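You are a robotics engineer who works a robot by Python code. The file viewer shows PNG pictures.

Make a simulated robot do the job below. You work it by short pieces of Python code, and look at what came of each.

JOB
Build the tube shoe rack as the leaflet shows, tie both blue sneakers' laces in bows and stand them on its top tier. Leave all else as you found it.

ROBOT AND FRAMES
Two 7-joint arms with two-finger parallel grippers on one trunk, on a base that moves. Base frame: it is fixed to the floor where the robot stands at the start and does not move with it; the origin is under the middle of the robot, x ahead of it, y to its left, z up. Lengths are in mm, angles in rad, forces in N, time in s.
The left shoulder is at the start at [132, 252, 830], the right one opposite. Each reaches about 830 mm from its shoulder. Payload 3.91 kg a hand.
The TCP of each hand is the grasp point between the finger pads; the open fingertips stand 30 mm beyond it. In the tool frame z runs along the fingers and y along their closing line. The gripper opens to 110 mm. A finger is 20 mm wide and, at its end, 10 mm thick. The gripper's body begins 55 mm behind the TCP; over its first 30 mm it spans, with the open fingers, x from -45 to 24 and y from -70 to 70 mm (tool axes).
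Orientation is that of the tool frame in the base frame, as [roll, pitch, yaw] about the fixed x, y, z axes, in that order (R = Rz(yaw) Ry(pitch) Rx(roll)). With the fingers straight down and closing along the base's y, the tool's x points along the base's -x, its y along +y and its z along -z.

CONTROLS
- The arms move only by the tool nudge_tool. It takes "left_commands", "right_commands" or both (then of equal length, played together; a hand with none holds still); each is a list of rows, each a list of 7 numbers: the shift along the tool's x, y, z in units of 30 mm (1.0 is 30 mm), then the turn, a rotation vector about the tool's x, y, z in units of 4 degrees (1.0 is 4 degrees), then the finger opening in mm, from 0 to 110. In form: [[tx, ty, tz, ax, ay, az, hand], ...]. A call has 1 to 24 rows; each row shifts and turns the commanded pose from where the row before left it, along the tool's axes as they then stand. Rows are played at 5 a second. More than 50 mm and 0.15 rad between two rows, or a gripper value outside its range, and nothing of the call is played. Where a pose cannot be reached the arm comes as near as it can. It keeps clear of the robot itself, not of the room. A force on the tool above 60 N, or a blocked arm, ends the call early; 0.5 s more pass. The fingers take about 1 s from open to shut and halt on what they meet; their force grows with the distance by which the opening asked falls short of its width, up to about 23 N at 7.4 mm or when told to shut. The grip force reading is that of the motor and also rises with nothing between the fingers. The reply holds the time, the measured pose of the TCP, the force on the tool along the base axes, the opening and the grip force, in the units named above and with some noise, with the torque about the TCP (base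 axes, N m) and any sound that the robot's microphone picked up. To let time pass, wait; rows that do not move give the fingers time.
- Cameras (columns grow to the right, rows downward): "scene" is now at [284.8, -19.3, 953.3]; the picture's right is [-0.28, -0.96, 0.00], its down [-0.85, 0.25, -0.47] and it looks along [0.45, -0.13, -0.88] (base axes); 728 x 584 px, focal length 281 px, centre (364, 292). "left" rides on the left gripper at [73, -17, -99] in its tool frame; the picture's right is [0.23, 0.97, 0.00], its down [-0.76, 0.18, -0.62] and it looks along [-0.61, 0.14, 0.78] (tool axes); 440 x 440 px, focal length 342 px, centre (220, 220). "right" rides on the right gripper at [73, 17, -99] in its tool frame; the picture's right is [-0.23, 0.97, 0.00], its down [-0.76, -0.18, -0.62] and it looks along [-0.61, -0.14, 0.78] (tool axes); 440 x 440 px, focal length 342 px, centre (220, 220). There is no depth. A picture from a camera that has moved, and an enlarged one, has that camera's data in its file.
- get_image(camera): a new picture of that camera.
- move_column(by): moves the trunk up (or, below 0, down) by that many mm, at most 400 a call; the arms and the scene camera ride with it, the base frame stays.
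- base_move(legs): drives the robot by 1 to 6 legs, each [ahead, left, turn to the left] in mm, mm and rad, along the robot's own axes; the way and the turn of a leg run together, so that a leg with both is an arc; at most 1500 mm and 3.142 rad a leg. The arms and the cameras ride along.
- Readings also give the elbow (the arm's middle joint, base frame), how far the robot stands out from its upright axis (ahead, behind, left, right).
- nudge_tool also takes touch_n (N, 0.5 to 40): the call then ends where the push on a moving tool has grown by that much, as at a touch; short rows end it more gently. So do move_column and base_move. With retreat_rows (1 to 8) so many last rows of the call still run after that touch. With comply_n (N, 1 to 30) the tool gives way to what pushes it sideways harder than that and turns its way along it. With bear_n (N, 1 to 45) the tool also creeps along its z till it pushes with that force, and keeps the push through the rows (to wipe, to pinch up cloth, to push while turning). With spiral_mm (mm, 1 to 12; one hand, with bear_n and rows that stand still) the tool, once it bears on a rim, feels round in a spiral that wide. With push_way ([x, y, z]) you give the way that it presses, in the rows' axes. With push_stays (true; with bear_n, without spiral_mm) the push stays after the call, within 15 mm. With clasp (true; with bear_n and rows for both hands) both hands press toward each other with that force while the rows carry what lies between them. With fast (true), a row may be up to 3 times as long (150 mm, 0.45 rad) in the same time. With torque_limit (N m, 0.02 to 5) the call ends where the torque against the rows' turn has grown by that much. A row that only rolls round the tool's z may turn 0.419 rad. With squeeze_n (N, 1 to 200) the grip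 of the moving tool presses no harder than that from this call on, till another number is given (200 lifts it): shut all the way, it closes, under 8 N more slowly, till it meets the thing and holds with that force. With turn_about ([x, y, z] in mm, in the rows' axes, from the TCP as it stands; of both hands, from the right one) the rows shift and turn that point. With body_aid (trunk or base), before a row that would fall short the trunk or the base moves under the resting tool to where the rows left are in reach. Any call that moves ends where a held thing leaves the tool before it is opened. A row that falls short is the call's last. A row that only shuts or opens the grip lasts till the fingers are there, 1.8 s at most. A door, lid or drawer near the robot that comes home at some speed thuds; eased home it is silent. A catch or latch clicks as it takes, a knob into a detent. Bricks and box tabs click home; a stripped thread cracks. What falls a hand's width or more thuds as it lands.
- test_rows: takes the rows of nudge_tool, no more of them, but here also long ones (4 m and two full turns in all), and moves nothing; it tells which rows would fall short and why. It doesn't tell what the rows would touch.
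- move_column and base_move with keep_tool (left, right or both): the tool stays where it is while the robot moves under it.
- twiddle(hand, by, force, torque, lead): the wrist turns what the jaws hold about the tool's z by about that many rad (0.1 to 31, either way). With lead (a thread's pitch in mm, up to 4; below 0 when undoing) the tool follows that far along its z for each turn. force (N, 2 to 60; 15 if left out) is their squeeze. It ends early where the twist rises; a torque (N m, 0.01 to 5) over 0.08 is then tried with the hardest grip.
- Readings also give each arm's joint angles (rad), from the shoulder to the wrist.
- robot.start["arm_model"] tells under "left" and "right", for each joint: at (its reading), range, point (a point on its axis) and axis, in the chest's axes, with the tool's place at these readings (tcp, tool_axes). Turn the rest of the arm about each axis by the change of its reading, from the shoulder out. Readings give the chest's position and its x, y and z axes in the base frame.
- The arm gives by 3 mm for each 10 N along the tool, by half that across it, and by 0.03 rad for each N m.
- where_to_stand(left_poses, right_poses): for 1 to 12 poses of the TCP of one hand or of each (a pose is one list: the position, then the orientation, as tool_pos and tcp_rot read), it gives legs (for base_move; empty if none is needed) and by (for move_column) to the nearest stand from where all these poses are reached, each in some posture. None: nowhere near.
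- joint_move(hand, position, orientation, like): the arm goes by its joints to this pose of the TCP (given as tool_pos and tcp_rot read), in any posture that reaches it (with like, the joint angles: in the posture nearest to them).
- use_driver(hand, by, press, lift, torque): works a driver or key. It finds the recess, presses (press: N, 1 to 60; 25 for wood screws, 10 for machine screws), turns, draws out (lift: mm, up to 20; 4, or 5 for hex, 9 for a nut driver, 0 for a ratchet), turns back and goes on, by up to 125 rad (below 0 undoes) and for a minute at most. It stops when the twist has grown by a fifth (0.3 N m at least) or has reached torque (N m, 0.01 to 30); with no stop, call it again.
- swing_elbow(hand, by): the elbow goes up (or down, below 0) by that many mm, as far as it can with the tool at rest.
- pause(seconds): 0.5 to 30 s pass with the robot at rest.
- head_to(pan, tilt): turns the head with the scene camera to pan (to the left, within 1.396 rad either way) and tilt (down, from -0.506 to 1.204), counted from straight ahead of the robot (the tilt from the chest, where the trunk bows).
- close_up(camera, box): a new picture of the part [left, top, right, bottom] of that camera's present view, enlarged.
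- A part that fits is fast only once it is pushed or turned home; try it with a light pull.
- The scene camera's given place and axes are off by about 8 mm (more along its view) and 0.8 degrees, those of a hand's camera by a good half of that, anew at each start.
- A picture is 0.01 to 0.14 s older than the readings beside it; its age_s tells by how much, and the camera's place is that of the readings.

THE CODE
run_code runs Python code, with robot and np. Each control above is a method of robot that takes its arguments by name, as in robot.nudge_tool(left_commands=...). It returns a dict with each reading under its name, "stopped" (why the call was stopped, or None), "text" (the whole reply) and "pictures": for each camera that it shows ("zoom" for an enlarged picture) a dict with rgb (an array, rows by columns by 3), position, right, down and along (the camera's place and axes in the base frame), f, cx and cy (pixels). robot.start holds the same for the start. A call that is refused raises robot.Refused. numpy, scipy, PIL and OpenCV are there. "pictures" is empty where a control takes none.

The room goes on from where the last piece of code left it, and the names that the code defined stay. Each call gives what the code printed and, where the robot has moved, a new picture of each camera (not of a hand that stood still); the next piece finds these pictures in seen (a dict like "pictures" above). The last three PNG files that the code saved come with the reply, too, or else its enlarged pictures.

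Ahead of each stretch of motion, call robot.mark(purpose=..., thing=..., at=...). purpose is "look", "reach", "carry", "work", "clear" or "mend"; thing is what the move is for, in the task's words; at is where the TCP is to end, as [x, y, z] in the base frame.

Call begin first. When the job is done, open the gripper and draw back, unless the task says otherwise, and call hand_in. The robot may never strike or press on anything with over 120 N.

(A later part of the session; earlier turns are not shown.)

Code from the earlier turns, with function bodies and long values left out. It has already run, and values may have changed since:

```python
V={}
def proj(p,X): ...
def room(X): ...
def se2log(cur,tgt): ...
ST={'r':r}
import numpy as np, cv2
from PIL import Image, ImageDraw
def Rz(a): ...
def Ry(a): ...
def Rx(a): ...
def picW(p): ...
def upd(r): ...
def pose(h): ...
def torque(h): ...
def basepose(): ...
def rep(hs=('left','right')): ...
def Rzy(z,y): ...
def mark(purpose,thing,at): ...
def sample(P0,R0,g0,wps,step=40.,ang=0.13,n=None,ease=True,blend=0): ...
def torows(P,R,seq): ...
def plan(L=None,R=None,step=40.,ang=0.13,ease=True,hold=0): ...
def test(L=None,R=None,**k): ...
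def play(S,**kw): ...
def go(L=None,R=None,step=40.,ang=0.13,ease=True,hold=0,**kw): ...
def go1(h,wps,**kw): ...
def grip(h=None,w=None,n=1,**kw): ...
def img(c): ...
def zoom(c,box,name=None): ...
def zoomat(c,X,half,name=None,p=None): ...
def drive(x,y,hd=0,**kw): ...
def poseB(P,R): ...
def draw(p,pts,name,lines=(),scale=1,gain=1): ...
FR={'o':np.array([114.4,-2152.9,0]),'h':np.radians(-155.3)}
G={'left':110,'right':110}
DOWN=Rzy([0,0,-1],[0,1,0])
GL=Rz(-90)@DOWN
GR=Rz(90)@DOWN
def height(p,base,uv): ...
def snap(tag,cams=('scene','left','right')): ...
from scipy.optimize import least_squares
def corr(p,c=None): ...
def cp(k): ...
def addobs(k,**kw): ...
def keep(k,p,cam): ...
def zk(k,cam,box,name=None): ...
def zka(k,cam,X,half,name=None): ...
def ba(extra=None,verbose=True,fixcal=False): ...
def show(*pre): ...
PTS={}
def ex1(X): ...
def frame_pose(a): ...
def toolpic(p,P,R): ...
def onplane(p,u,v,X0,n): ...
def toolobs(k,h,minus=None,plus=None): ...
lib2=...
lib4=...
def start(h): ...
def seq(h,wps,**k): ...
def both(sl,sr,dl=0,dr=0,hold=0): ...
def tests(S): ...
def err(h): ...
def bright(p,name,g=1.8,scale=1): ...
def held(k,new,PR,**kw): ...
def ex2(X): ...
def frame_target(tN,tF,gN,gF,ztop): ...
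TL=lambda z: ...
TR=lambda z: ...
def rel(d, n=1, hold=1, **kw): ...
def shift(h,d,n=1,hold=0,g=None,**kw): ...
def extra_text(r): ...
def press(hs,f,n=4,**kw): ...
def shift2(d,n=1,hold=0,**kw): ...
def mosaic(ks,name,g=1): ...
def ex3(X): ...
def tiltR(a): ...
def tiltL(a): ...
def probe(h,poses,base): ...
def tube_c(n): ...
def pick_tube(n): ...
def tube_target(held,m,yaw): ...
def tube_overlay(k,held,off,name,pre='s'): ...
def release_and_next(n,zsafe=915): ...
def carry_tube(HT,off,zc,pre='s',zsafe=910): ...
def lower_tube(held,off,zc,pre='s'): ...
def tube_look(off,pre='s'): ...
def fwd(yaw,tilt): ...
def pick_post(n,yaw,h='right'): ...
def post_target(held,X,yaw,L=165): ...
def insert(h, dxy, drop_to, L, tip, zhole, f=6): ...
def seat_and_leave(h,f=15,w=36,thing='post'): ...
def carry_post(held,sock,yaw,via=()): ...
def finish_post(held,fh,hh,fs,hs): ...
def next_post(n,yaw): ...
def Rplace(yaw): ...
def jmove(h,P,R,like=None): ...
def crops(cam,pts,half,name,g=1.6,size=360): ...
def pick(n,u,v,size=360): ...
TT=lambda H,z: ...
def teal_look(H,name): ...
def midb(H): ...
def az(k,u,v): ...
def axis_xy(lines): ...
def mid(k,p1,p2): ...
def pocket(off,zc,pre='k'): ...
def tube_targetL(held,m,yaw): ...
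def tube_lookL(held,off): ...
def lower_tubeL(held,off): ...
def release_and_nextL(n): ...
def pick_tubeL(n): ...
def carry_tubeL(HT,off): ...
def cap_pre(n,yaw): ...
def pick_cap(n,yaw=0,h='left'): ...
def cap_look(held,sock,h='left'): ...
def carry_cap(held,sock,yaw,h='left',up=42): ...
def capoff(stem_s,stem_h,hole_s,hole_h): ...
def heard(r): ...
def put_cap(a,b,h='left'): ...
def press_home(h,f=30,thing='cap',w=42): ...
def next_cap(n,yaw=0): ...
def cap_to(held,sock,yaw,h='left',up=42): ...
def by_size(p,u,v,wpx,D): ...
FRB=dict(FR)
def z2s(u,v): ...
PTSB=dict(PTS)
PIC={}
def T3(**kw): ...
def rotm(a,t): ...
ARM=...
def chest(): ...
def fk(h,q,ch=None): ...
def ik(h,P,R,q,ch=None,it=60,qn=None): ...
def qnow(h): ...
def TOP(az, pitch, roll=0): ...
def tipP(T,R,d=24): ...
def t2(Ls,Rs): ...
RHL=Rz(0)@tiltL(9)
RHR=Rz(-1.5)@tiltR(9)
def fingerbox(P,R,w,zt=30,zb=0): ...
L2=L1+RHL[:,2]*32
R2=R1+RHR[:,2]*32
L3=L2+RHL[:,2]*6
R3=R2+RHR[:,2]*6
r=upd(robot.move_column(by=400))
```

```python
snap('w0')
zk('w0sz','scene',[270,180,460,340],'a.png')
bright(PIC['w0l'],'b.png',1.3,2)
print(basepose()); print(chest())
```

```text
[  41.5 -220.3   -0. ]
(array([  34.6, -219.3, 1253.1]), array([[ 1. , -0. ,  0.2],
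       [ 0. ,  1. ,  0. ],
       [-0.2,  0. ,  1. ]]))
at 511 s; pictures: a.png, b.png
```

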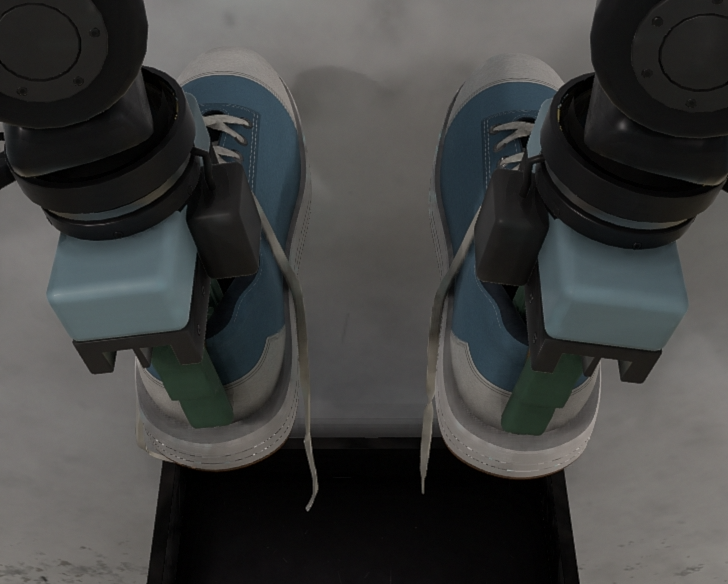

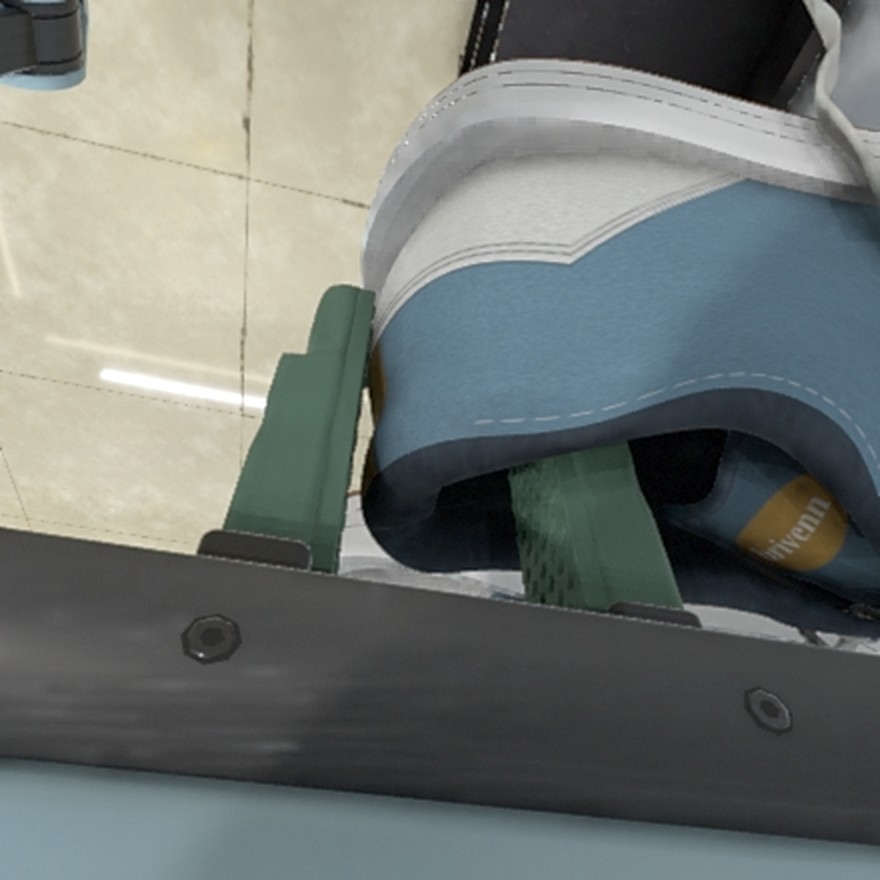

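```python
np.set_printoptions(precision=2,suppress=True)
print(DOWN,GL,GR,TOP(0,0),sep='\n')
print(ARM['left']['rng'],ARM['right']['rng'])
for h in('left','right'):
    p,r_,ps,ax=fk(h,qnow(h)); print(h,p,pose(h)[0]); print(ps-np.array([*basepose()[:2],0]))
print(chest())
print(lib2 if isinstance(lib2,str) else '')
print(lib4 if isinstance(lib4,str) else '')
```

```text
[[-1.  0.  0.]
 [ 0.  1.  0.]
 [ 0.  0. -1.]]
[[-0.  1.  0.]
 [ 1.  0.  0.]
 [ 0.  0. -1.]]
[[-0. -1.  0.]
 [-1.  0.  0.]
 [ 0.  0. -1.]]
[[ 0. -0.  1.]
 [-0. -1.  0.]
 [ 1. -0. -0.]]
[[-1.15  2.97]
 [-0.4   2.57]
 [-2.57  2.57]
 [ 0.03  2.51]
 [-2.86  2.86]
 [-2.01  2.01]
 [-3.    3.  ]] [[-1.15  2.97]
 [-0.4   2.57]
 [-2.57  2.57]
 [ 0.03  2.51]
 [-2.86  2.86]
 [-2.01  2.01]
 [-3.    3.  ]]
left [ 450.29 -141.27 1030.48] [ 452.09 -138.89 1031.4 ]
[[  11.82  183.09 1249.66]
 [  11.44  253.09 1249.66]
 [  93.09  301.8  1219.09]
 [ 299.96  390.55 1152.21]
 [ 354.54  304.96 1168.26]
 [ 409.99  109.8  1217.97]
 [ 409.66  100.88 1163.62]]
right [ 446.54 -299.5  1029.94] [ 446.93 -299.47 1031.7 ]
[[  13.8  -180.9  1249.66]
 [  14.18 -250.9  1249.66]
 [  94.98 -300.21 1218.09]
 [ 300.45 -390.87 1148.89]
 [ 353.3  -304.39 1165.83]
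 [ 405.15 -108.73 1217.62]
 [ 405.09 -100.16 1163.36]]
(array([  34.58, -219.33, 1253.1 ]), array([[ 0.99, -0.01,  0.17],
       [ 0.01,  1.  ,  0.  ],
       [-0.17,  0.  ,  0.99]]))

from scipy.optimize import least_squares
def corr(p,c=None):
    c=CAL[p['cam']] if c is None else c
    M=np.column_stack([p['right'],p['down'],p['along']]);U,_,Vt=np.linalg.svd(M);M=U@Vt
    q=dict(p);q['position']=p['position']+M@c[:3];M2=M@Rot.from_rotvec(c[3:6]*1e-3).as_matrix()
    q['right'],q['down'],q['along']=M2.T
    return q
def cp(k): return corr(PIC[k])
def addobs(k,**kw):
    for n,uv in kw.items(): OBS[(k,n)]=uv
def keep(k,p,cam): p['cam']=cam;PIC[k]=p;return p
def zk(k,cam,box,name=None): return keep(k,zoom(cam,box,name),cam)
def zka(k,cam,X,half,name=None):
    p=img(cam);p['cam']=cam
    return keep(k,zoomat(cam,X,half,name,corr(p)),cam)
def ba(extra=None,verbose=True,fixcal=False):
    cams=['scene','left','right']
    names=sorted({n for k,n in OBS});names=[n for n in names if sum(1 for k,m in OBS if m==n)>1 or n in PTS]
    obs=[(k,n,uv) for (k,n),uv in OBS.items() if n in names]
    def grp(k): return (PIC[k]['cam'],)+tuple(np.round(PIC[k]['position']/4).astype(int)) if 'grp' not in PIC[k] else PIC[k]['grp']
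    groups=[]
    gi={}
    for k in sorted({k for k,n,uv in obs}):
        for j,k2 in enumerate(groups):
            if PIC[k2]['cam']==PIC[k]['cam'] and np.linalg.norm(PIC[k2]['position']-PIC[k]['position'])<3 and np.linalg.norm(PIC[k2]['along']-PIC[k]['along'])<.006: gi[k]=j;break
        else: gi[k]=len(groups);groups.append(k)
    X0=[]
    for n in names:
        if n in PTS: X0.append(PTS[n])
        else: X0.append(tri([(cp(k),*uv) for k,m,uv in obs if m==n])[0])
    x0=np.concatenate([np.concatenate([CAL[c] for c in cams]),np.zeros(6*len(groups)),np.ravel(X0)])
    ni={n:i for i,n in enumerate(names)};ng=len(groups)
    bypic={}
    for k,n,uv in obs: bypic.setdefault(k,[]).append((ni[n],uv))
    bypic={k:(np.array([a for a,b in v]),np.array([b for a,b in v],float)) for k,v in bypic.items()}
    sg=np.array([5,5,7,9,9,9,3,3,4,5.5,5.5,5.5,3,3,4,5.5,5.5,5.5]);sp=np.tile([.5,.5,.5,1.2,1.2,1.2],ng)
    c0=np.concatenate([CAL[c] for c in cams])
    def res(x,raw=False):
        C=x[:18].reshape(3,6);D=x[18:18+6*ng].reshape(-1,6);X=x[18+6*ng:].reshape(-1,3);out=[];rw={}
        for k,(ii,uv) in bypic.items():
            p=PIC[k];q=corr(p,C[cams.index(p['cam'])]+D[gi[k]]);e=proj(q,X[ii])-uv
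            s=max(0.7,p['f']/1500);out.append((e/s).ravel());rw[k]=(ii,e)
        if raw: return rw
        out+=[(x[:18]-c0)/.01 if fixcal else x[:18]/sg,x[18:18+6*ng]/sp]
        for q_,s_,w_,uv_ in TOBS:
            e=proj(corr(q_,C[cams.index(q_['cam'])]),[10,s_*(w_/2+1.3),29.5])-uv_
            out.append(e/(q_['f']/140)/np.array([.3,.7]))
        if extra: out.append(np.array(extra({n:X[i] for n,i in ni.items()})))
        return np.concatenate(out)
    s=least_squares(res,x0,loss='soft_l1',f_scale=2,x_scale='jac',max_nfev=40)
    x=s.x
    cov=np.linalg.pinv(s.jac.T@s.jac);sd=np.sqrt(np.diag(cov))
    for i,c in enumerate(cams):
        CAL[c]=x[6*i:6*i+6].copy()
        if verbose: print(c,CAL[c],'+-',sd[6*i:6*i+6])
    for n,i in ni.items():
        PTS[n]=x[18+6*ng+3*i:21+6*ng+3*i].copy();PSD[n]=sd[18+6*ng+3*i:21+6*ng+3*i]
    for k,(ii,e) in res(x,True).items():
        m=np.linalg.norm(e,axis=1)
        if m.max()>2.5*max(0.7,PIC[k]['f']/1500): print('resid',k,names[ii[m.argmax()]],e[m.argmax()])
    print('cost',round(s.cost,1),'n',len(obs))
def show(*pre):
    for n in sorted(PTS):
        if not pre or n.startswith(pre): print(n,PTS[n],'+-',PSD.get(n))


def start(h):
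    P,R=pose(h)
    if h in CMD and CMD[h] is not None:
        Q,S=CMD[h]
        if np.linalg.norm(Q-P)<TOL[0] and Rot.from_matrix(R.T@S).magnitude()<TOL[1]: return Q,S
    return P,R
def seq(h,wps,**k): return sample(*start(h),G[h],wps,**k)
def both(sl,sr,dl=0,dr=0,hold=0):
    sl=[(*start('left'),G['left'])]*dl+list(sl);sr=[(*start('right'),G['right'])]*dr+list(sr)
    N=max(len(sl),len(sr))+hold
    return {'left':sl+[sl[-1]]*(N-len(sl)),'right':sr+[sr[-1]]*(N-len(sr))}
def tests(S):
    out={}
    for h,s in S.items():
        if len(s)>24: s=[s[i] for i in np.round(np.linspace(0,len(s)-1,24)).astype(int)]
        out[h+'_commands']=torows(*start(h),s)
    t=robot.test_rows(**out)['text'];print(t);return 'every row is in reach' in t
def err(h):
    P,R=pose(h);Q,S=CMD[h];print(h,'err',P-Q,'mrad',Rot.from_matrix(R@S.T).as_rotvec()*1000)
at 511 s; pictures: none, as the robot has not moved
```

```python
def OR(az,pitch,roll=0): return TOP(az,pitch,180+roll)
C0=chest(); b0=basepose(); chB=(C0[0]-np.array([b0[0],b0[1],0]),C0[1])
QN={'left':np.array([1.0,0.7,-1.1,1.8,1.0,-0.8,0]),'right':np.array([1.0,0.7,-1.1,1.8,1.0,-0.8,0])}
def study(D,dy=0,show=True,dz=0):
    O=np.array([D,dy,903.+dz])
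    Lk=[('set',O+[-83,0,-17],Ry(7)@tiltL(9)),('pickB',O+[-140,-57,-82],OR(-180,95)),('bar1',tipP(O+[10,-25,100],OR(-65,12)),OR(-65,12)),('pull1',tipP(O+[0,230,10],OR(-70,35)),OR(-70,35)),
        ('presB',tipP(O+[0,-10,230],OR(-90,20)),OR(-90,20)),('pickA2',O+[-170,30,-82],OR(-45,90)),('over',tipP(O+[0,-20,220],OR(-90,15)),OR(-90,15)),('far',tipP(O+[170,-10,20],OR(-80,25)),OR(-80,25)),('picker2',tipP(O+[25,-20,10],OR(-50,20)),OR(-50,20))]
    Rk=[('set',O+[-83,0,-17],Ry(7)@tiltR(9)),('pickA',O+[-150,57,-82],OR(180,95)),('up',tipP(O+[-50,20,230],OR(90,20)),OR(90,20)),('far',tipP(O+[120,20,30],OR(80,25)),OR(80,25)),('picker1',tipP(O+[25,25,75],OR(50,20)),OR(50,20)),('pull1',tipP(O+[0,-170,10],OR(70,35)),OR(70,35)),('bar2',tipP(O+[10,30,35],OR(65,12)),OR(65,12))]
    for h,K in(('left',Lk),('right',Rk)):
        q=qnow(h)
        for n,P,R in K:
            q,e,ps=ik(h,P,R,q,chB,it=80,qn=QN[h]);m=np.minimum(q-ARM[h]['rng'][:,0],ARM[h]['rng'][:,1]-q)
            print(h[0],n.ljust(8),'e %.1f'%e,'marg %.2f j%d'%(m.min(),m.argmin()+1),q,'elbow',np.round(ps[3]-O),'wrist',np.round(ps[5]-O))
for D in (380,440,500):
    print('D',D);study(D)
```

```text
D 380
l set      e 0.0 marg 0.53 j6 [ 1.15  0.34 -1.5   1.91  1.13 -1.48 -0.04] elbow [-99. 336. 168.] wrist [-60.  30. 169.]
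l pickB    e 0.0 marg 0.40 j2 [ 1.3   0.   -1.95  1.8   0.95 -1.37 -1.18] elbow [-73. 227. 193.] wrist [-157.  -57.  107.]
l bar1     e 0.0 marg 0.39 j4 [ 0.64  0.64 -0.99  2.13  0.77 -0.42 -0.01] elbow [-227.  432.  102.] wrist [-78. 165. 145.]
l pull1    e 0.0 marg 0.53 j4 [ 0.42  1.18 -0.7   1.98  1.86 -0.66 -1.06] elbow [-313.  553.  212.] wrist [-60. 395. 133.]
l presB    e 0.0 marg 0.43 j4 [ 1.02  0.62 -0.82  2.08  1.68 -0.93 -0.5 ] elbow [-145.  431.  174.] wrist [ -0. 191. 303.]
l pickA2   e 0.0 marg 0.28 j6 [ 0.78  0.34 -1.49  2.06  0.64 -1.73  0.81] elbow [-182.  337.   83.] wrist [-170.   30.  108.]
l over     e 0.0 marg 0.45 j4 [ 0.93  0.59 -0.8   2.06  1.69 -0.87 -0.59] elbow [-157.  422.  151.] wrist [ -0. 187. 275.]
l far      e 0.0 marg 0.68 j2 [ 0.9   0.28 -0.77  1.2   1.64 -0.95 -1.16] elbow [-136.  326.  118.] wrist [136. 181. 111.]
l picker2  e 0.0 marg 0.49 j4 [ 0.35  0.43 -0.84  2.02  0.32 -0.57  0.12] elbow [-295.  373.   44.] wrist [-104.  134.   83.]
r set      e 0.0 marg 0.53 j6 [ 1.15  0.35 -1.5   1.92  1.13 -1.47 -0.03] elbow [ -97. -336.  168.] wrist [-60. -30. 169.]
r pickA    e 0.0 marg 0.41 j2 [ 1.29  0.01 -1.97  1.83  0.94 -1.38 -1.14] elbow [ -71. -224.  192.] wrist [-167.   57.  107.]
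r up       e 0.0 marg 0.25 j4 [ 1.03  0.71 -0.91  2.27  1.57 -0.82 -0.33] elbow [-150. -448.  184.] wrist [ -50. -181.  303.]
r far      e 0.0 marg 0.82 j2 [ 0.84  0.41 -0.87  1.49  1.6  -0.83 -0.97] elbow [-156. -363.  112.] wrist [  86. -171.  120.]
r picker1  e 0.0 marg 0.33 j4 [ 0.46  0.47 -0.86  2.18  0.29 -0.76  0.27] elbow [-260. -380.   57.] wrist [-104. -129.  148.]
r pull1    e 0.0 marg 0.46 j4 [ 0.64  1.13 -0.97  2.06  1.63 -0.54 -0.78] elbow [-276. -542.  208.] wrist [ -60. -335.  133.]
r bar2     e 0.0 marg 0.54 j4 [ 0.6   0.63 -1.09  1.98  0.8  -0.24 -0.14] elbow [-234. -426.   94.] wrist [ -78. -160.   80.]
D 440
l set      e 0.0 marg 0.55 j6 [ 1.19  0.3  -1.45  1.71  1.19 -1.46 -0.21] elbow [-149.  325.  178.] wrist [-60.  30. 169.]
l pickB    e 0.0 marg 0.43 j2 [ 1.31  0.03 -1.88  1.66  1.   -1.33 -1.37] elbow [-130.  237.  198.] wrist [-157.  -57.  107.]
l bar1     e 0.0 marg 0.58 j4 [ 0.85  0.63 -1.11  1.93  1.01 -0.31 -0.13] elbow [-240.  427.  133.] wrist [-78. 165. 145.]
l pull1    e 0.0 marg 0.73 j4 [ 0.54  1.   -0.65  1.78  1.8  -0.84 -1.05] elbow [-338.  523.  173.] wrist [-60. 395. 133.]
l presB    e 0.0 marg 0.67 j4 [ 1.05  0.51 -0.77  1.84  1.74 -1.04 -0.65] elbow [-185.  400.  171.] wrist [ -0. 191. 303.]
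l pickA2   e 0.0 marg 0.36 j6 [ 0.89  0.34 -1.46  1.92  0.75 -1.65  0.71] elbow [-213.  336.  105.] wrist [-170.   30.  108.]
l over     e 0.0 marg 0.69 j4 [ 0.97  0.48 -0.73  1.82  1.75 -0.99 -0.73] elbow [-196.  389.  149.] wrist [ -0. 187. 275.]
l far      e 0.0 marg 0.50 j2 [ 1.06  0.1  -0.66  0.76  1.66 -1.07 -1.39] elbow [-156.  271.  155.] wrist [136. 181. 111.]
l picker2  e 0.0 marg 0.67 j4 [ 0.52  0.42 -0.88  1.85  0.46 -0.51  0.09] elbow [-303.  369.   59.] wrist [-104.  134.   83.]
r set      e 0.0 marg 0.55 j6 [ 1.19  0.32 -1.44  1.72  1.19 -1.46 -0.2 ] elbow [-147. -326.  178.] wrist [-60. -30. 169.]
r pickA    e 0.0 marg 0.45 j2 [ 1.31  0.04 -1.89  1.7   0.99 -1.34 -1.33] elbow [-127. -236.  197.] wrist [-167.   57.  107.]
r up       e 0.0 marg 0.47 j4 [ 1.03  0.6  -0.83  2.05  1.67 -0.93 -0.5 ] elbow [-196. -421.  174.] wrist [ -50. -181.  303.]
r far      e 0.0 marg 0.67 j2 [ 0.93  0.27 -0.77  1.18  1.64 -0.96 -1.14] elbow [-185. -317.  124.] wrist [  86. -171.  120.]
r picker1  e 0.0 marg 0.51 j4 [ 0.61  0.45 -0.87  2.    0.43 -0.68  0.23] elbow [-276. -375.   75.] wrist [-104. -129.  148.]
r pull1    e 0.0 marg 0.66 j4 [ 0.66  0.97 -0.84  1.86  1.66 -0.72 -0.86] elbow [-310. -512.  173.] wrist [ -60. -335.  133.]
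r bar2     e 0.0 marg 0.72 j4 [ 0.9   0.63 -1.32  1.79  0.99 -0.08 -0.13] elbow [-230. -422.  137.] wrist [ -78. -160.   80.]
D 500
l set      e 0.0 marg 0.55 j6 [ 1.22  0.24 -1.39  1.47  1.24 -1.46 -0.39] elbow [-200.  304.  187.] wrist [-60.  30. 169.]
l pickB    e 0.0 marg 0.43 j2 [ 1.3   0.03 -1.8   1.48  1.05 -1.31 -1.57] elbow [-189.  236.  199.] wrist [-157.  -57.  107.]
l bar1     e 0.0 marg 0.80 j4 [ 0.87  0.51 -1.    1.71  1.42 -0.4  -0.58] elbow [-282.  396.  126.] wrist [-78. 165. 145.]
l pull1    e 0.0 marg 0.96 j4 [ 0.69  0.84 -0.65  1.55  1.77 -0.98 -1.1 ] elbow [-353.  489.  153.] wrist [-60. 395. 133.]
l presB    e 0.0 marg 0.80 j2 [ 1.11  0.4  -0.72  1.58  1.77 -1.15 -0.8 ] elbow [-222.  365.  179.] wrist [ -0. 191. 303.]
l pickA2   e 0.0 marg 0.42 j6 [ 0.98  0.31 -1.43  1.75  0.84 -1.58  0.59] elbow [-250.  327.  124.] wrist [-170.   30.  108.]
l over     e 0.0 marg 0.76 j2 [ 1.04  0.36 -0.68  1.56  1.79 -1.11 -0.87] elbow [-232.  354.  159.] wrist [ -0. 187. 275.]
l far      e 32.8 marg 0.12 j4 [ 1.31 -0.09 -0.56  0.16  1.71 -1.14 -1.71] elbow [-179.  209.  230.] wrist [105. 174. 114.]
l picker2  e 1434.4 marg 0.00 j1 [ 2.97 -0.4  -0.52  0.03  1.69 -1.76 -3.  ] elbow [-410.  110.  638.] wrist [-296.   -1.  903.]
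r set      e 0.0 marg 0.55 j6 [ 1.22  0.26 -1.39  1.49  1.24 -1.46 -0.38] elbow [-198. -306.  187.] wrist [-60. -30. 169.]
r pickA    e 0.0 marg 0.45 j2 [ 1.31  0.05 -1.82  1.53  1.04 -1.31 -1.52] elbow [-186. -237.  199.] wrist [-167.   57.  107.]
r up       e 0.0 marg 0.71 j4 [ 1.06  0.5  -0.77  1.81  1.73 -1.04 -0.66] elbow [-237. -389.  172.] wrist [ -50. -181.  303.]
r far      e 0.0 marg 0.49 j2 [ 1.09  0.09 -0.65  0.72  1.66 -1.08 -1.39] elbow [-206. -260.  164.] wrist [  86. -171.  120.]
r picker1  e 0.0 marg 0.72 j4 [ 0.77  0.43 -0.91  1.79  0.59 -0.59  0.15] elbow [-295. -367.   98.] wrist [-104. -129.  148.]
r pull1    e 0.0 marg 0.89 j4 [ 0.74  0.81 -0.77  1.63  1.67 -0.87 -0.95] elbow [-334. -476.  152.] wrist [ -60. -335.  133.]
r bar2     e 0.0 marg 0.80 j2 [ 0.68  0.4  -0.84  1.57  1.55 -0.47 -0.94] elbow [-314. -359.   81.] wrist [ -78. -160.   79.]
at 511 s; pictures: none, as the robot has not moved
```

```python
b=basepose()
FRS=dict(FR)
def b2s(x,y,h):
    Wp=np.array(FRB['R'])@np.array([x,y,0.])+np.array([*FRB['o'][:2],0]) if 'o' in FRB else None
    return Wp
print({k:(v if np.size(v)<4 else '..') for k,v in FRB.items()})
mark('carry','both blue sneakers (to the bench)',[380,-110,1060])
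r=go(L=[([b[0]+337,b[1]+105,1060],RHL,0)],R=[([b[0]+337,b[1]-105,1060],RHR,0)],step=25,hold=1)
rep()
FR.update(FRB);CMD={}
print(basepose(),np.degrees(basepose()[2]))
W=[basepose(),np.array([-441,-1263,np.radians(-110)]),np.array([-110,-450,np.radians(-35)]),np.array([0,250,0.])]
W[0][2]=W[0][2]-2*np.pi if W[0][2]>0 else W[0][2]
legs=[se2log(W[i],W[i+1]) for i in range(3)];print(np.array(legs))
```

```text
{'o': array([  114.4, -2152.9,     0. ]), 'h': np.float64(-2.710496328347194), 'R': '..'}
left P [ 376.84 -118.85 1058.4 ] z [0.001, -0.153, -0.988] y [1.0, 0.001, 0.001] F [-0.23  0.21 -2.8 ] T [0.02, 0.42, -0.02] w 30.4 gf 23.0 q [1.38, 0.61, -1.19, 2.19, 1.43, -1.72, -0.07]
right P [ 377.29 -326.81 1059.5 ] z [0.003, 0.158, -0.987] y [-1.0, 0.028, 0.002] F [ 0.68 -0.19 -3.3 ] T [0.03, 0.4, 0.0] w 30.5 gf 23.1 q [1.36, 0.64, -1.17, 2.21, 1.43, -1.73, -0.05]
t 512.7 stopped None []
[ -834.47 -1782.92     3.13] 179.19234005695532
[[-660.33 -218.2     1.24]
 [-726.61  602.24    1.31]
 [-107.24  711.69    0.61]]
at 513 s; pictures: scene, right, left
```

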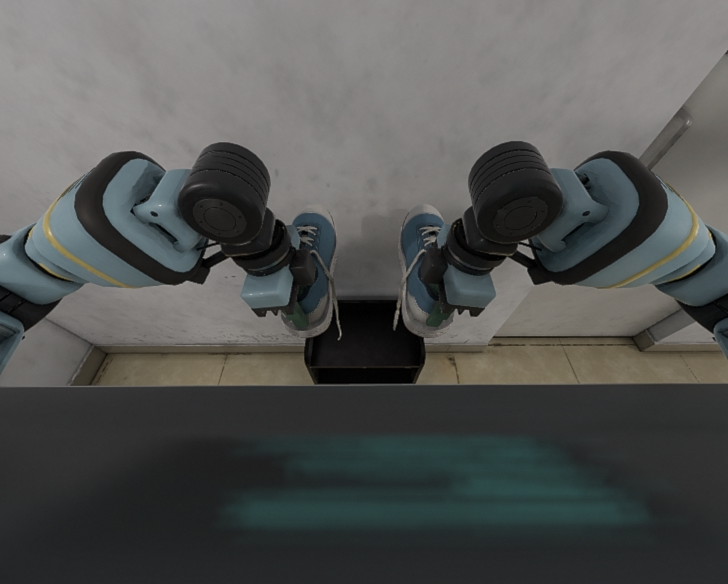

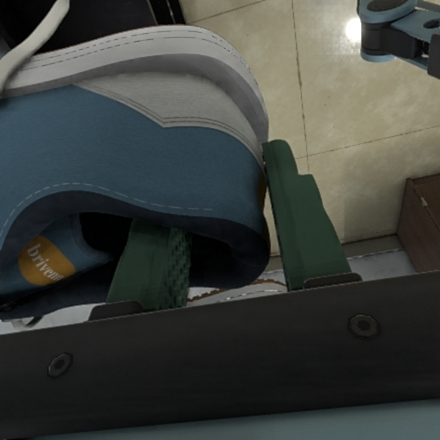

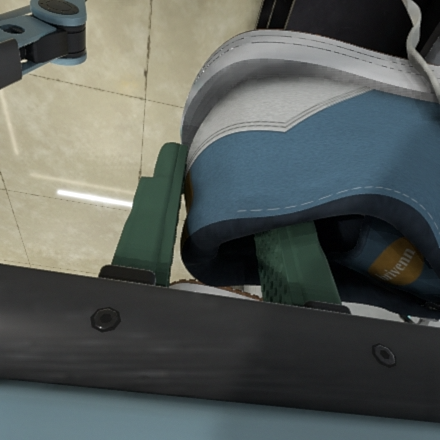

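```python
print(type(room),type(V))
try: print(room.keys())
except Exception as e: print(e)
try: print(V.keys())
except Exception as e: print(e)
def se2path(W,n=8):
    out=[]
    for i in range(len(W)-1):
        v=np.array(se2log(W[i],W[i+1]));p=np.array(W[i],float)
        for k in range(n*10):
            if k%10==0: out.append(p.copy())
            h=p[2]+v[2]/n/20;p+=np.array([np.cos(h)*v[0]-np.sin(h)*v[1],np.sin(h)*v[0]+np.cos(h)*v[1],v[2]])/n/10
    out.append(p);return np.array(out)
PP=se2path(W)
for p in PP[::2]:
    f=lambda a,b:np.round([p[0]+np.cos(p[2])*a-np.sin(p[2])*b,p[1]+np.sin(p[2])*a+np.cos(p[2])*b])
    print(np.round(p[:2]),round(np.degrees(p[2])),'toeL',f(620,150),'toeR',f(620,-150),'elbL',f(280,480),'elbR',f(280,-480),'rear',f(-321,0))
```

```text
<class 'function'> <class 'dict'>
'function' object has no attribute 'keys'
dict_keys(['L', 'R', 'R2', 'l2', 'r2', 'l2z', 'b0', 'b0l', 'b0r', 'b1', 'b1z', 'b1y', 'b2l', 'b2r'])
[ -834. -1783.] -181 toeL [-1457. -1924.] toeR [-1452. -1624.] elbL [-1121. -2259.] elbR [-1108. -1299.] rear [ -514. -1787.]
[ -679. -1706.] -163 toeL [-1229. -2030.] toeR [-1316. -1743.] elbL [ -808. -2247.] elbR [-1087. -1328.] rear [ -372. -1613.]
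[ -555. -1586.] -145 toeL [ -980. -2061.] toeR [-1150. -1814.] elbL [ -513. -2140.] elbR [-1058. -1350.] rear [ -291. -1403.]
[ -473. -1433.] -128 toeL [ -733. -2016.] toeR [ -971. -1832.] elbL [ -264. -1948.] elbR [-1024. -1361.] rear [ -276. -1179.]
[ -441. -1263.] -110 toeL [ -512. -1897.] toeR [ -794. -1794.] elbL [  -86. -1690.] elbR [ -988. -1362.] rear [-331. -961.]
[ -260. -1113.] -91 toeL [ -124. -1736.] toeR [ -424. -1729.] elbL [  213. -1403.] elbR [ -746. -1382.] rear [-253. -792.]
[-138. -913.] -72 toeL [  192. -1459.] toeR [  -94. -1549.] elbL [  404. -1035.] elbR [ -511. -1324.] rear [-234. -607.]
[ -86. -684.] -54 toeL [  402. -1095.] toeR [  160. -1272.] elbL [ 467. -626.] elbR [ -307. -1193.] rear [-275. -425.]
[-110. -450.] -35 toeL [ 484. -683.] toeR [ 312. -928.] elbL [ 395. -217.] elbR [ -156. -1004.] rear [-373. -266.]
[ -42. -283.] -26 toeL [ 580. -423.] toeR [ 447. -692.] elbL [421.  23.] elbR [  -4. -838.] rear [-330. -141.]
[  -1. -108.] -17 toeL [ 635. -152.] toeR [ 545. -438.] elbL [410. 265.] elbR [ 122. -650.] rear [-307.  -12.]
[13. 71.] -9 toeL [649. 125.] toeR [ 603. -172.] elbL [363. 503.] elbR [ 217. -446.] rear [-304.  120.]
[  0. 250.] 0 toeL [620. 400.] toeR [620. 100.] elbL [280. 730.] elbR [ 280. -230.] rear [-321.  250.]
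at 513 s; pictures: none, as the robot has not moved
```

```python
for k_,v_ in V.items(): print(k_,type(v_),(np.round(v_['position']),np.round(v_['along'],2),round(v_['f'])) if isinstance(v_,dict) and 'position' in v_ else '')
def foot(a,b,z): return [np.array([p[0]+np.cos(p[2])*a-np.sin(p[2])*b,p[1]+np.sin(p[2])*a+np.cos(p[2])*b,z]) for p in PP]
ims=[]
for k_ in ['R','R2','r2','b0']:
    p=picW(V[k_]);LN=[]
    for a,b in((620,150),(620,-150),(280,480),(280,-480),(-321,0)):
        F_=foot(a,b,0);LN+=[(F_[i],F_[i+1]) for i in range(len(F_)-1) if min((F_[j]-p['position'])@p['along'] for j in(i,i+1))>100]
    draw(p,[],'t.png',lines=LN,gain=1.3);ims.append(np.array(Image.open('t.png')))
Image.fromarray(np.vstack([np.hstack(ims[:2]),np.hstack(ims[2:])])).save('a.png')
```

```text
L <class 'dict'> (array([254.,  92., 999.]), array([ 0.31,  0.8 , -0.52]), 281)
R <class 'dict'> (array([ 237., -101., 1019.]), array([ 0.17, -0.92, -0.34]), 281)
R2 <class 'dict'> (array([  50., -101., 1467.]), array([ 0.17, -0.92, -0.34]), 281)
l2 <class 'dict'> (array([ 334.,  128., 1207.]), array([ 0.6 ,  0.14, -0.78]), 342)
r2 <class 'dict'> (array([ 403., -225., 1223.]), array([ 0.61, -0.14, -0.78]), 342)
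l2z <class 'dict'> (array([ 334.,  128., 1207.]), array([ 0.6 ,  0.14, -0.78]), 717)
b0 <class 'dict'> (array([ 122.,   -1., 1428.]), array([ 0.73, -0.01, -0.68]), 281)
b0l <class 'dict'> (array([ 336.,  127., 1208.]), array([ 0.61,  0.13, -0.78]), 342)
b0r <class 'dict'> (array([ 399., -230., 1225.]), array([ 0.61, -0.15, -0.78]), 342)
b1 <class 'dict'> (array([ 122.,   -1., 1427.]), array([ 0.73, -0.01, -0.68]), 281)
b1z <class 'dict'> (array([ 122.,   -1., 1427.]), array([ 0.73, -0.01, -0.68]), 1077)
b1y <class 'dict'> (array([ 122.,   -1., 1427.]), array([ 0.73, -0.01, -0.68]), 1949)
b2l <class 'dict'> (array([ 465.,  375., 1102.]), array([ 0.14, -0.6 , -0.78]), 342)
b2r <class 'dict'> (array([ 464., -274., 1119.]), array([ 0.14,  0.6 , -0.78]), 342)
Traceback (most recent call last):
  File "code132", line 10, in <module>
    Image.fromarray(np.vstack([np.hstack(ims[:2]),np.hstack(ims[2:])])).save('a.png')
                                                  ~~~~~~~~~^^^^^^^^^
ValueError: all the input array dimensions except for the concatenation axis must match exactly, but along dimension 0, the array at index 0 has size 440 and the array at index 1 has size 584
at 513 s; pictures: t.png
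```

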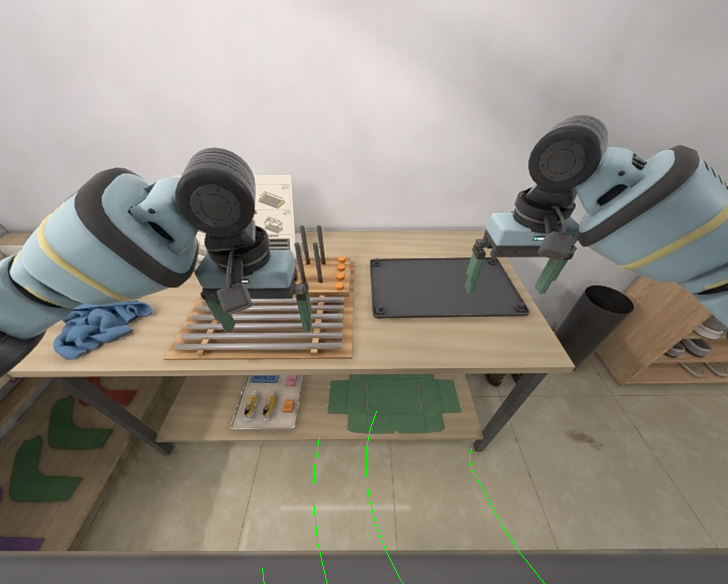

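```python
Image.fromarray(np.hstack(ims[:2])).save('a.png')
```

```text
at 513 s; pictures: a.png
```

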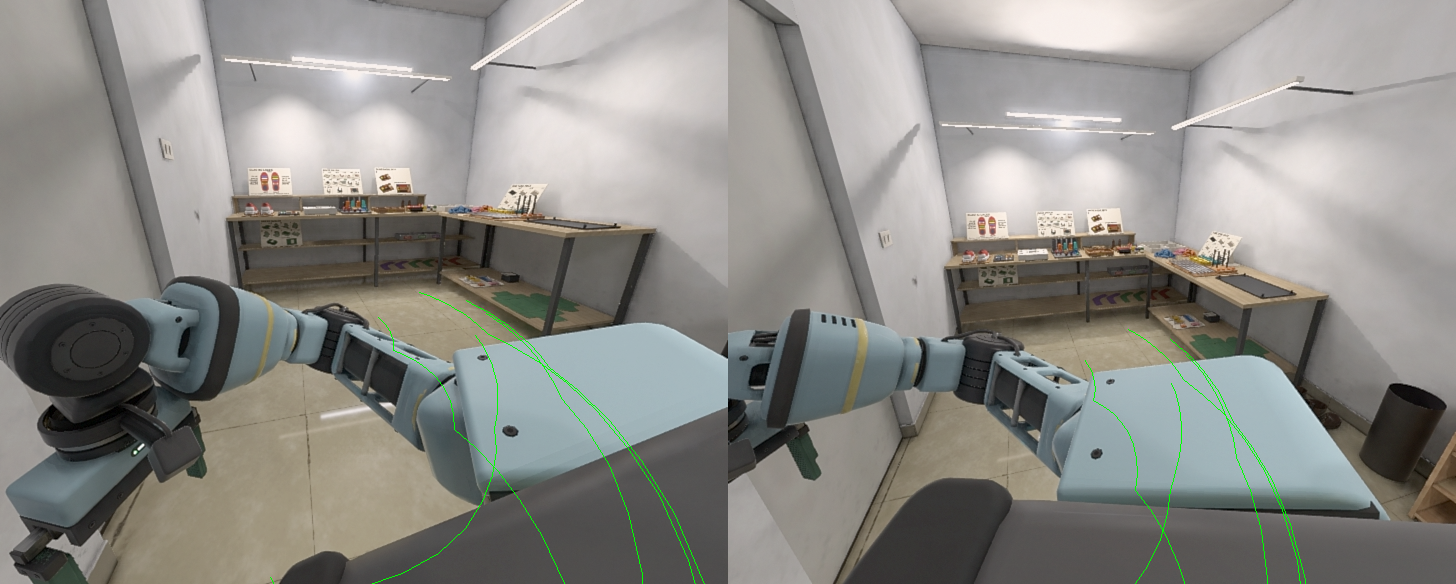

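```python
mark('carry','both blue sneakers (to the bench)',[337,355,1060])
r=upd(robot.base_move(legs=[[float(x) for x in l] for l in legs]));CMD={}
print(basepose(),np.degrees(basepose()[2]),r['stopped']);extra_text(r)
r=upd(robot.head_to(pan=0,tilt=0.72))
rep();snap('k0')
```

```text
[ 12.97 263.93   0.01] 0.7159868737039045 None
  > stops so far: 1
  > cut short: leg 1, 2
left P [ 348.66  369.4  1057.2 ] z [-0.008, -0.153, -0.988] y [1.0, 0.011, -0.009] F [-0.5   0.34 -3.2 ] T [-0.03, 0.38, -0.01] w 30.0 gf 23.0 q [1.38, 0.61, -1.19, 2.19, 1.44, -1.72, -0.07]
right P [ 352.05  160.91 1057.2 ] z [-0.007, 0.152, -0.988] y [-1.0, 0.015, 0.009] F [ 0.7  -0.87 -3.8 ] T [0.02, 0.39, 0.02] w 30.4 gf 23.0 q [1.36, 0.64, -1.17, 2.21, 1.44, -1.73, -0.05]
t 583.0 stopped None []
at 585 s; pictures: scene, right, left
```

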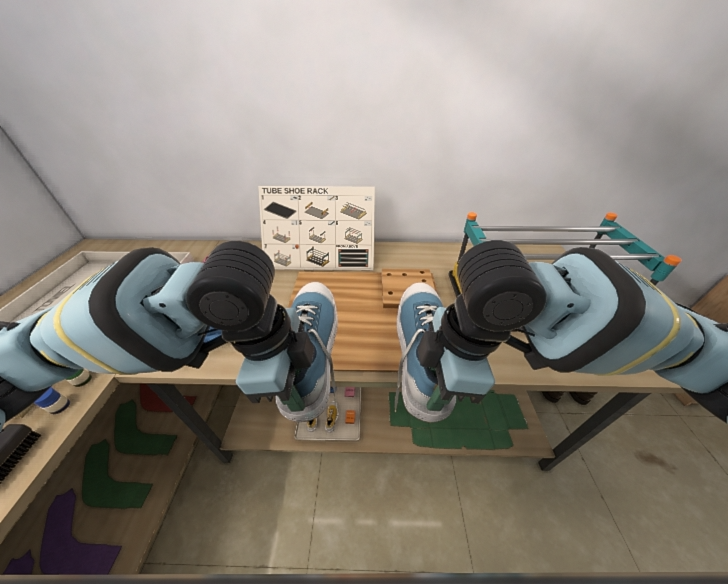

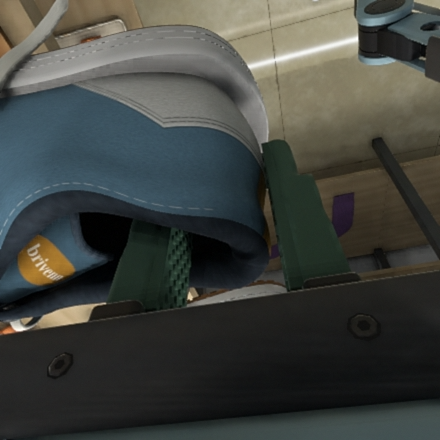

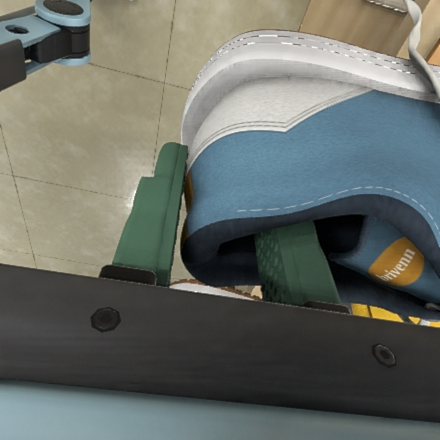

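```python
caps=[np.array([x,y,1030.]) for x,y in((717.5,-60.7),(954.8,-58.8),(718.7,-492.8),(956,-491.9))]
brd=[np.array(v,float) for v in((555,25,791),(965,25,791),(965,521,791),(555,521,791))]
LN=[(brd[i],brd[(i+1)%4]) for i in range(4)]+[(np.array([516,-546,785.]),np.array([516,900,785.]))]
draw(cp('k0s'),caps,'a.png',lines=LN,scale=2,gain=1.1)
zk('k0z','scene',[250,260,490,452],'b.png')
```

```text
at 587 s; pictures: a.png, b.png
```

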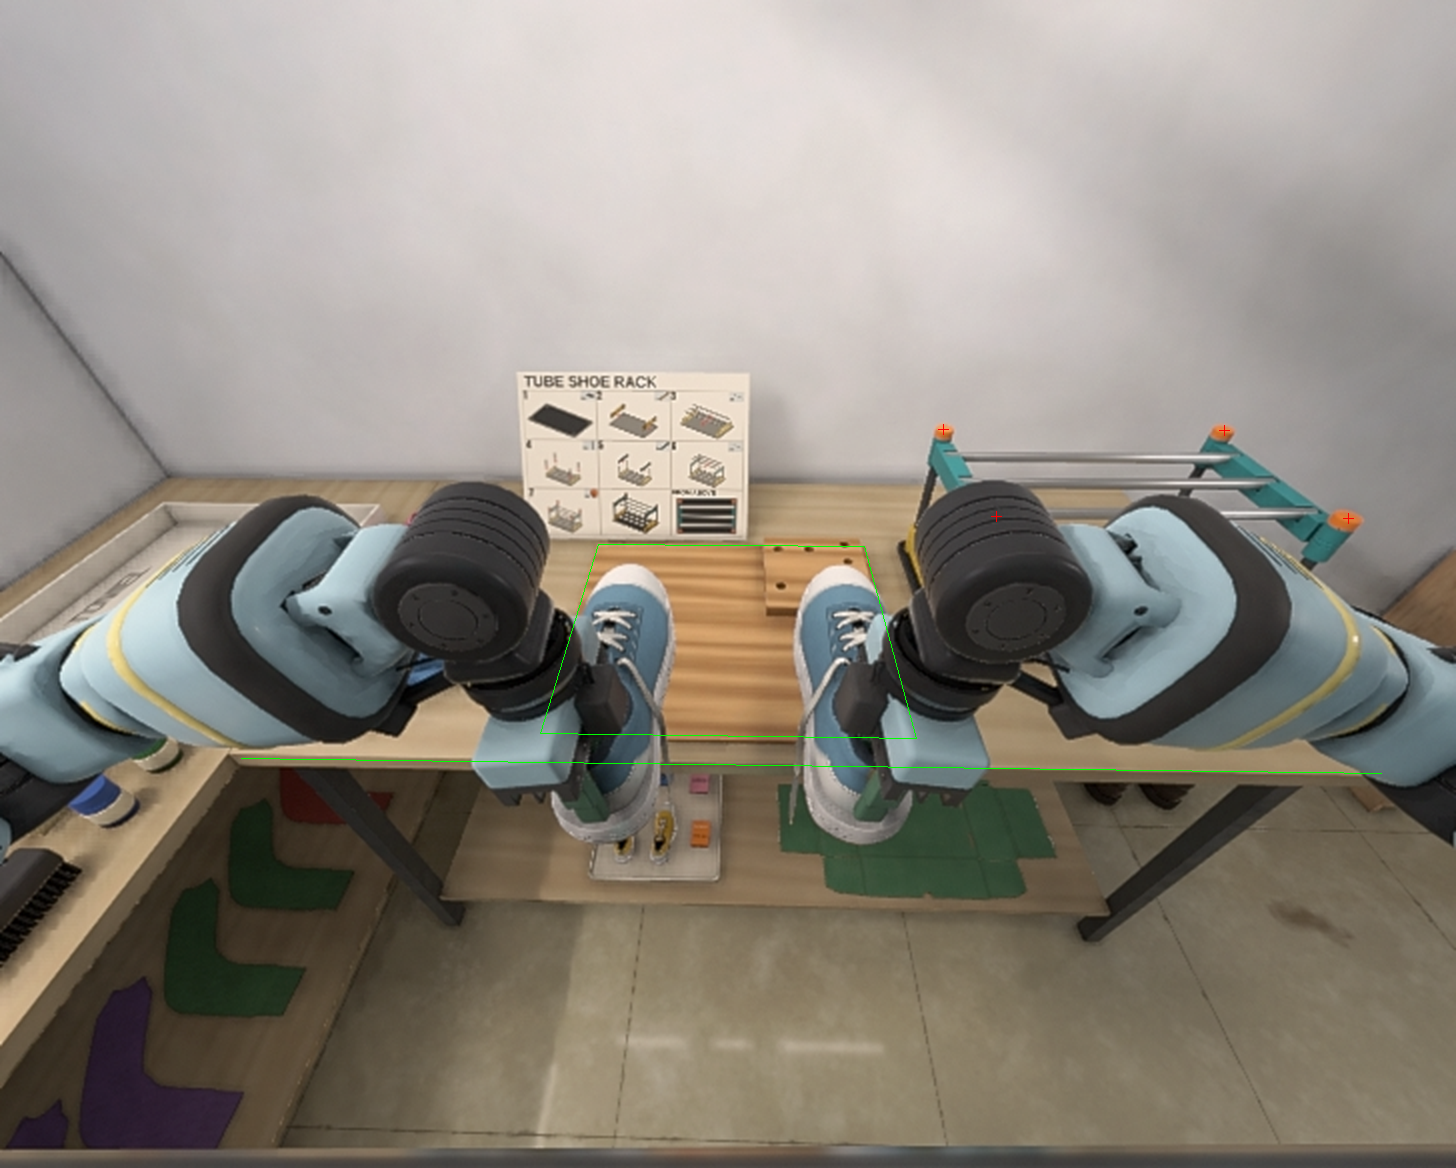

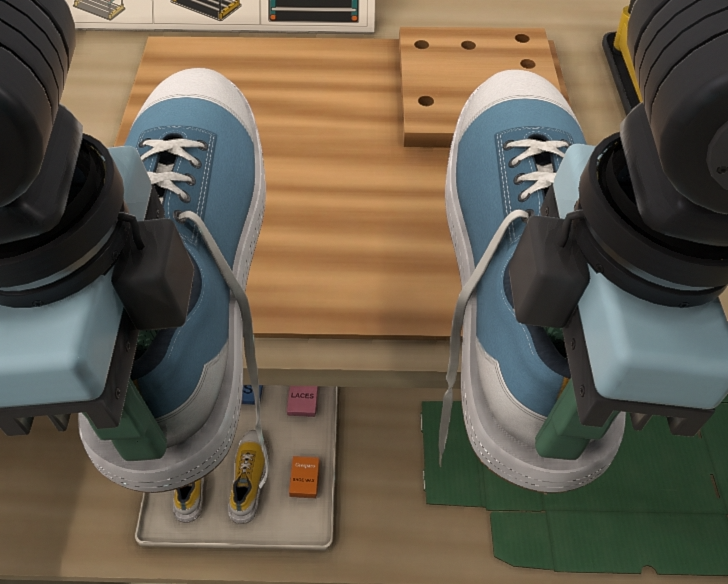

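```python
draw(cp('k0z'),[pose('left')[0],pose('right')[0]],'a.png',scale=2,gain=1.1)
print({k:v for k,v in PTS.items() if k not in PTSB})
```

```text
{'tabtopL': array([ 462.47, -177.07,  569.17]), 'tabbotL': array([ 458.75, -175.3 ,  529.61]), 'innerL': array([ 473.68, -174.66,  562.8 ]), 'tabtopR': array([ 460.53, -268.41,  572.96]), 'tabbotR': array([ 456.06, -270.15,  538.25]), 'innerR': array([ 471.84, -269.22,  570.39]), 'eLL': array([ 559.45, -160.62,  562.02]), 'eRR': array([ 554.27, -285.27,  570.77]), 'e1LL': array([ 626.05, -155.19,  541.78]), 'e1RR': array([ 619.6 , -290.62,  550.98]), 'tongueL': array([ 539.7 , -173.79,  548.83]), 'agletL': array([ 485.59, -101.55,  431.55]), 'agletR': array([ 620.84, -343.38,  473.5 ])}
at 587 s; pictures: a.png
```

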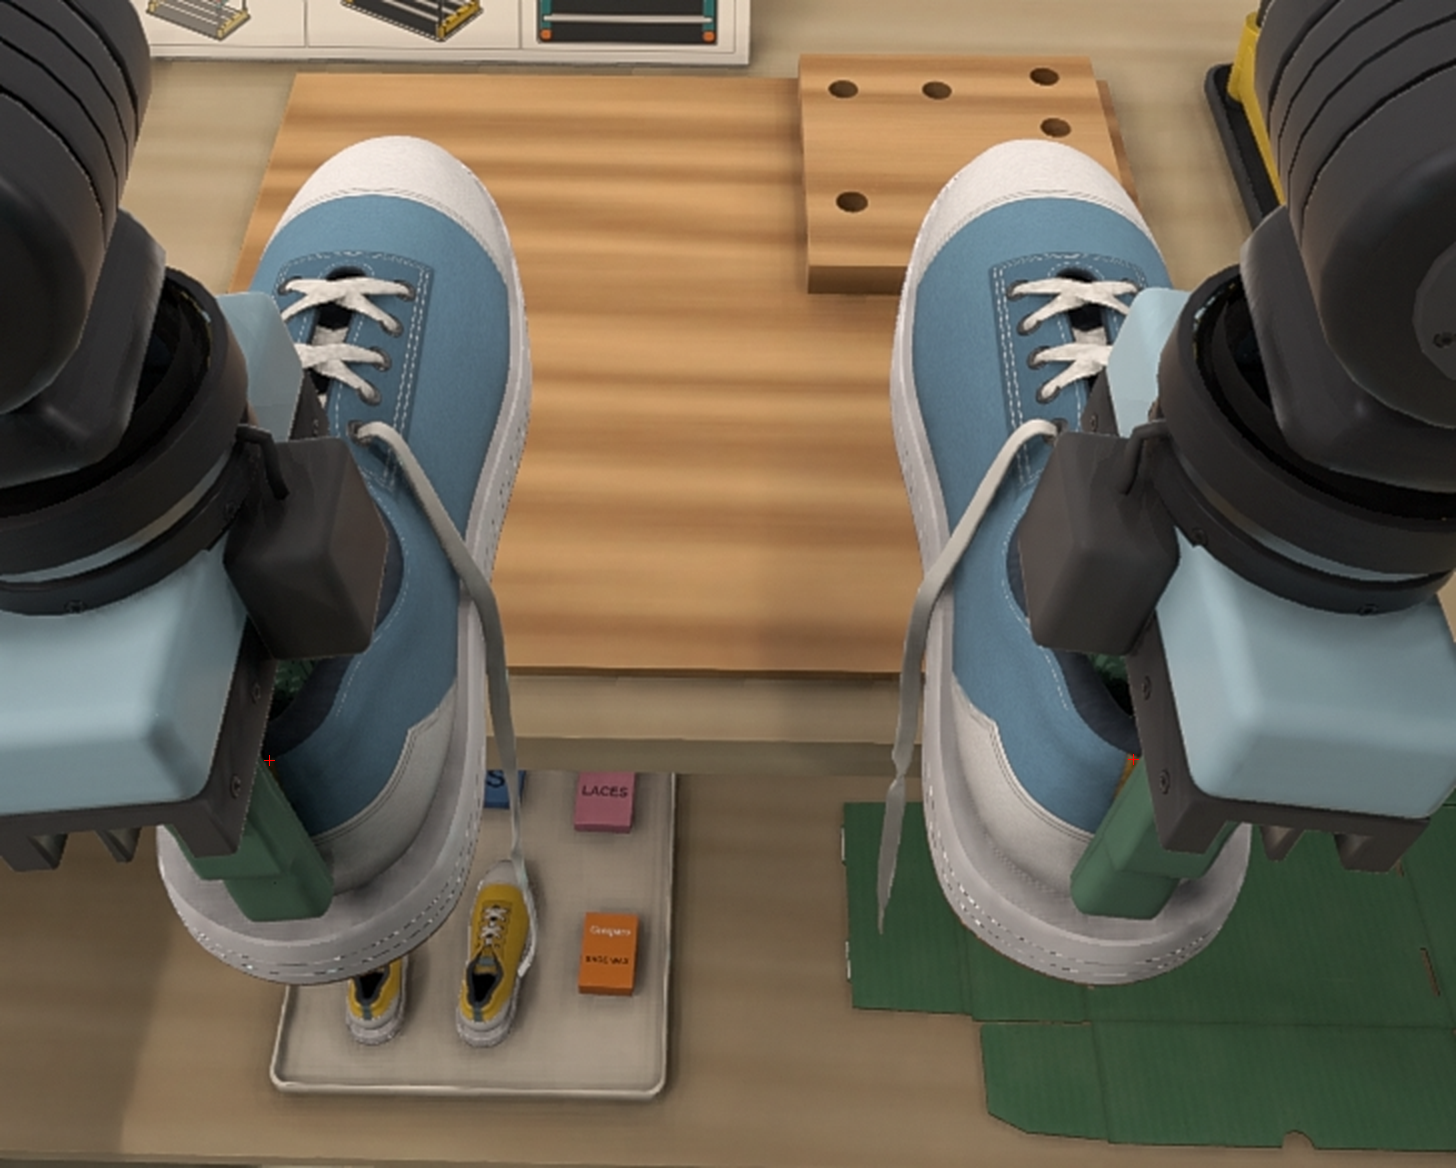

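```python
p=cp('k0z')
def fitshoe(h,obs):
    P,R=pose(h)
    def f(x):
        M=Rz(x[0])@Ry(x[1])@Rx(x[2]);return np.concatenate([np.concatenate([(proj(p,P+x[3:6]+M@(np.array(m,float)-[-83,0,-17]))-np.array(uv)/2) for m,uv in obs]),x[3:6]/2,[x[2]/3]])
    s=least_squares(f,np.zeros(6));print(h,'yaw,pitch,roll,dxyz',s.x,s.fun);return s.x
xl=fitshoe('left',[((66,20,-20),(289,289)),((66,-20,-20),(407,290)),((0,-15,0),(358,430)),((-113,0,-98),(300,960)),((178,0,-72),(400,136))])
xr=fitshoe('right',[((66,20,-20),(1015,290)),((66,-20,-20),(1133,290)),((0,15,0),(1060,429)),((-113,0,-98),(1110,960)),((178,0,-72),(1030,140))])
```

```text
left yaw,pitch,roll,dxyz [  1.36  -7.1    1.5   11.53   4.27 -11.16] [-3.81 -2.65  1.93 -2.59  1.52 -1.47  0.08  5.62  0.87  0.55  5.76  2.14 -5.58  0.5 ]
right yaw,pitch,roll,dxyz [ -1.65  -6.62  -1.88  12.1   -5.85 -11.44] [-1.81 -2.7   4.38 -2.15 -2.13 -2.04 -0.21  5.96 -1.09  0.37  6.05 -2.93 -5.72 -0.63]
at 587 s; pictures: none, as the robot has not moved
```

```python
b=basepose();B0=np.array([b[0],b[1],0]);Rb=Rz(np.degrees(b[2]))
RSL=Rz(-1.3)@Ry(5.5)@Rx(-1)@RHL; RSR=Rz(-90+1.5)@Ry(5.5)@Rx(1.5)@RHR
Lw=[(B0+Rb@[337,0,913],Rb@RSL,0)];Rw=[(B0+Rb@[320,-190,1070],Rb@Rz(-45)@RHR,0),(B0+Rb@[270,-270,1070],Rb@RSR,0)]
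sr=seq('right',Rw,step=25,ang=0.1);sl=seq('left',[(B0+Rb@[337,75,990],Rb@Ry(3)@RHL,0)]+Lw,step=14)
S=both(sl,sr,hold=1);print(len(sl),len(sr));tests(S)
q=qnow('right')
for P,R in[(Rw[1][0],Rw[1][1]),(B0+Rb@[270,-400,880],Rb@RSR)]:
    q,e,ps=ik('right',P,R,q);print(q,e,ps[3]-B0,ps[5]-B0)
```

```text
14 17
right hand would fall short: row 12, 13, 14, 15, 16 (row 12: joint 4 at its end (1 is at the shoulder); short by 5.0 mm and 0.035 rad; the last pose is in reach with the trunk moved by -200.0 mm; with body_aid the robot looks for a place from which the rows are in reach)
[ 1.16  1.34 -0.93  2.51  1.43 -1.57  1.25] 56.88936826271494 [ 118.37 -567.32 1210.21] [ 269.24 -301.77 1255.05]
[ 0.72  1.58 -1.25  2.24  1.01 -0.84  0.86] 0.008896811216284783 [  45.19 -583.75 1234.69] [ 241.12 -415.03 1066.05]
at 589 s; pictures: scene
```

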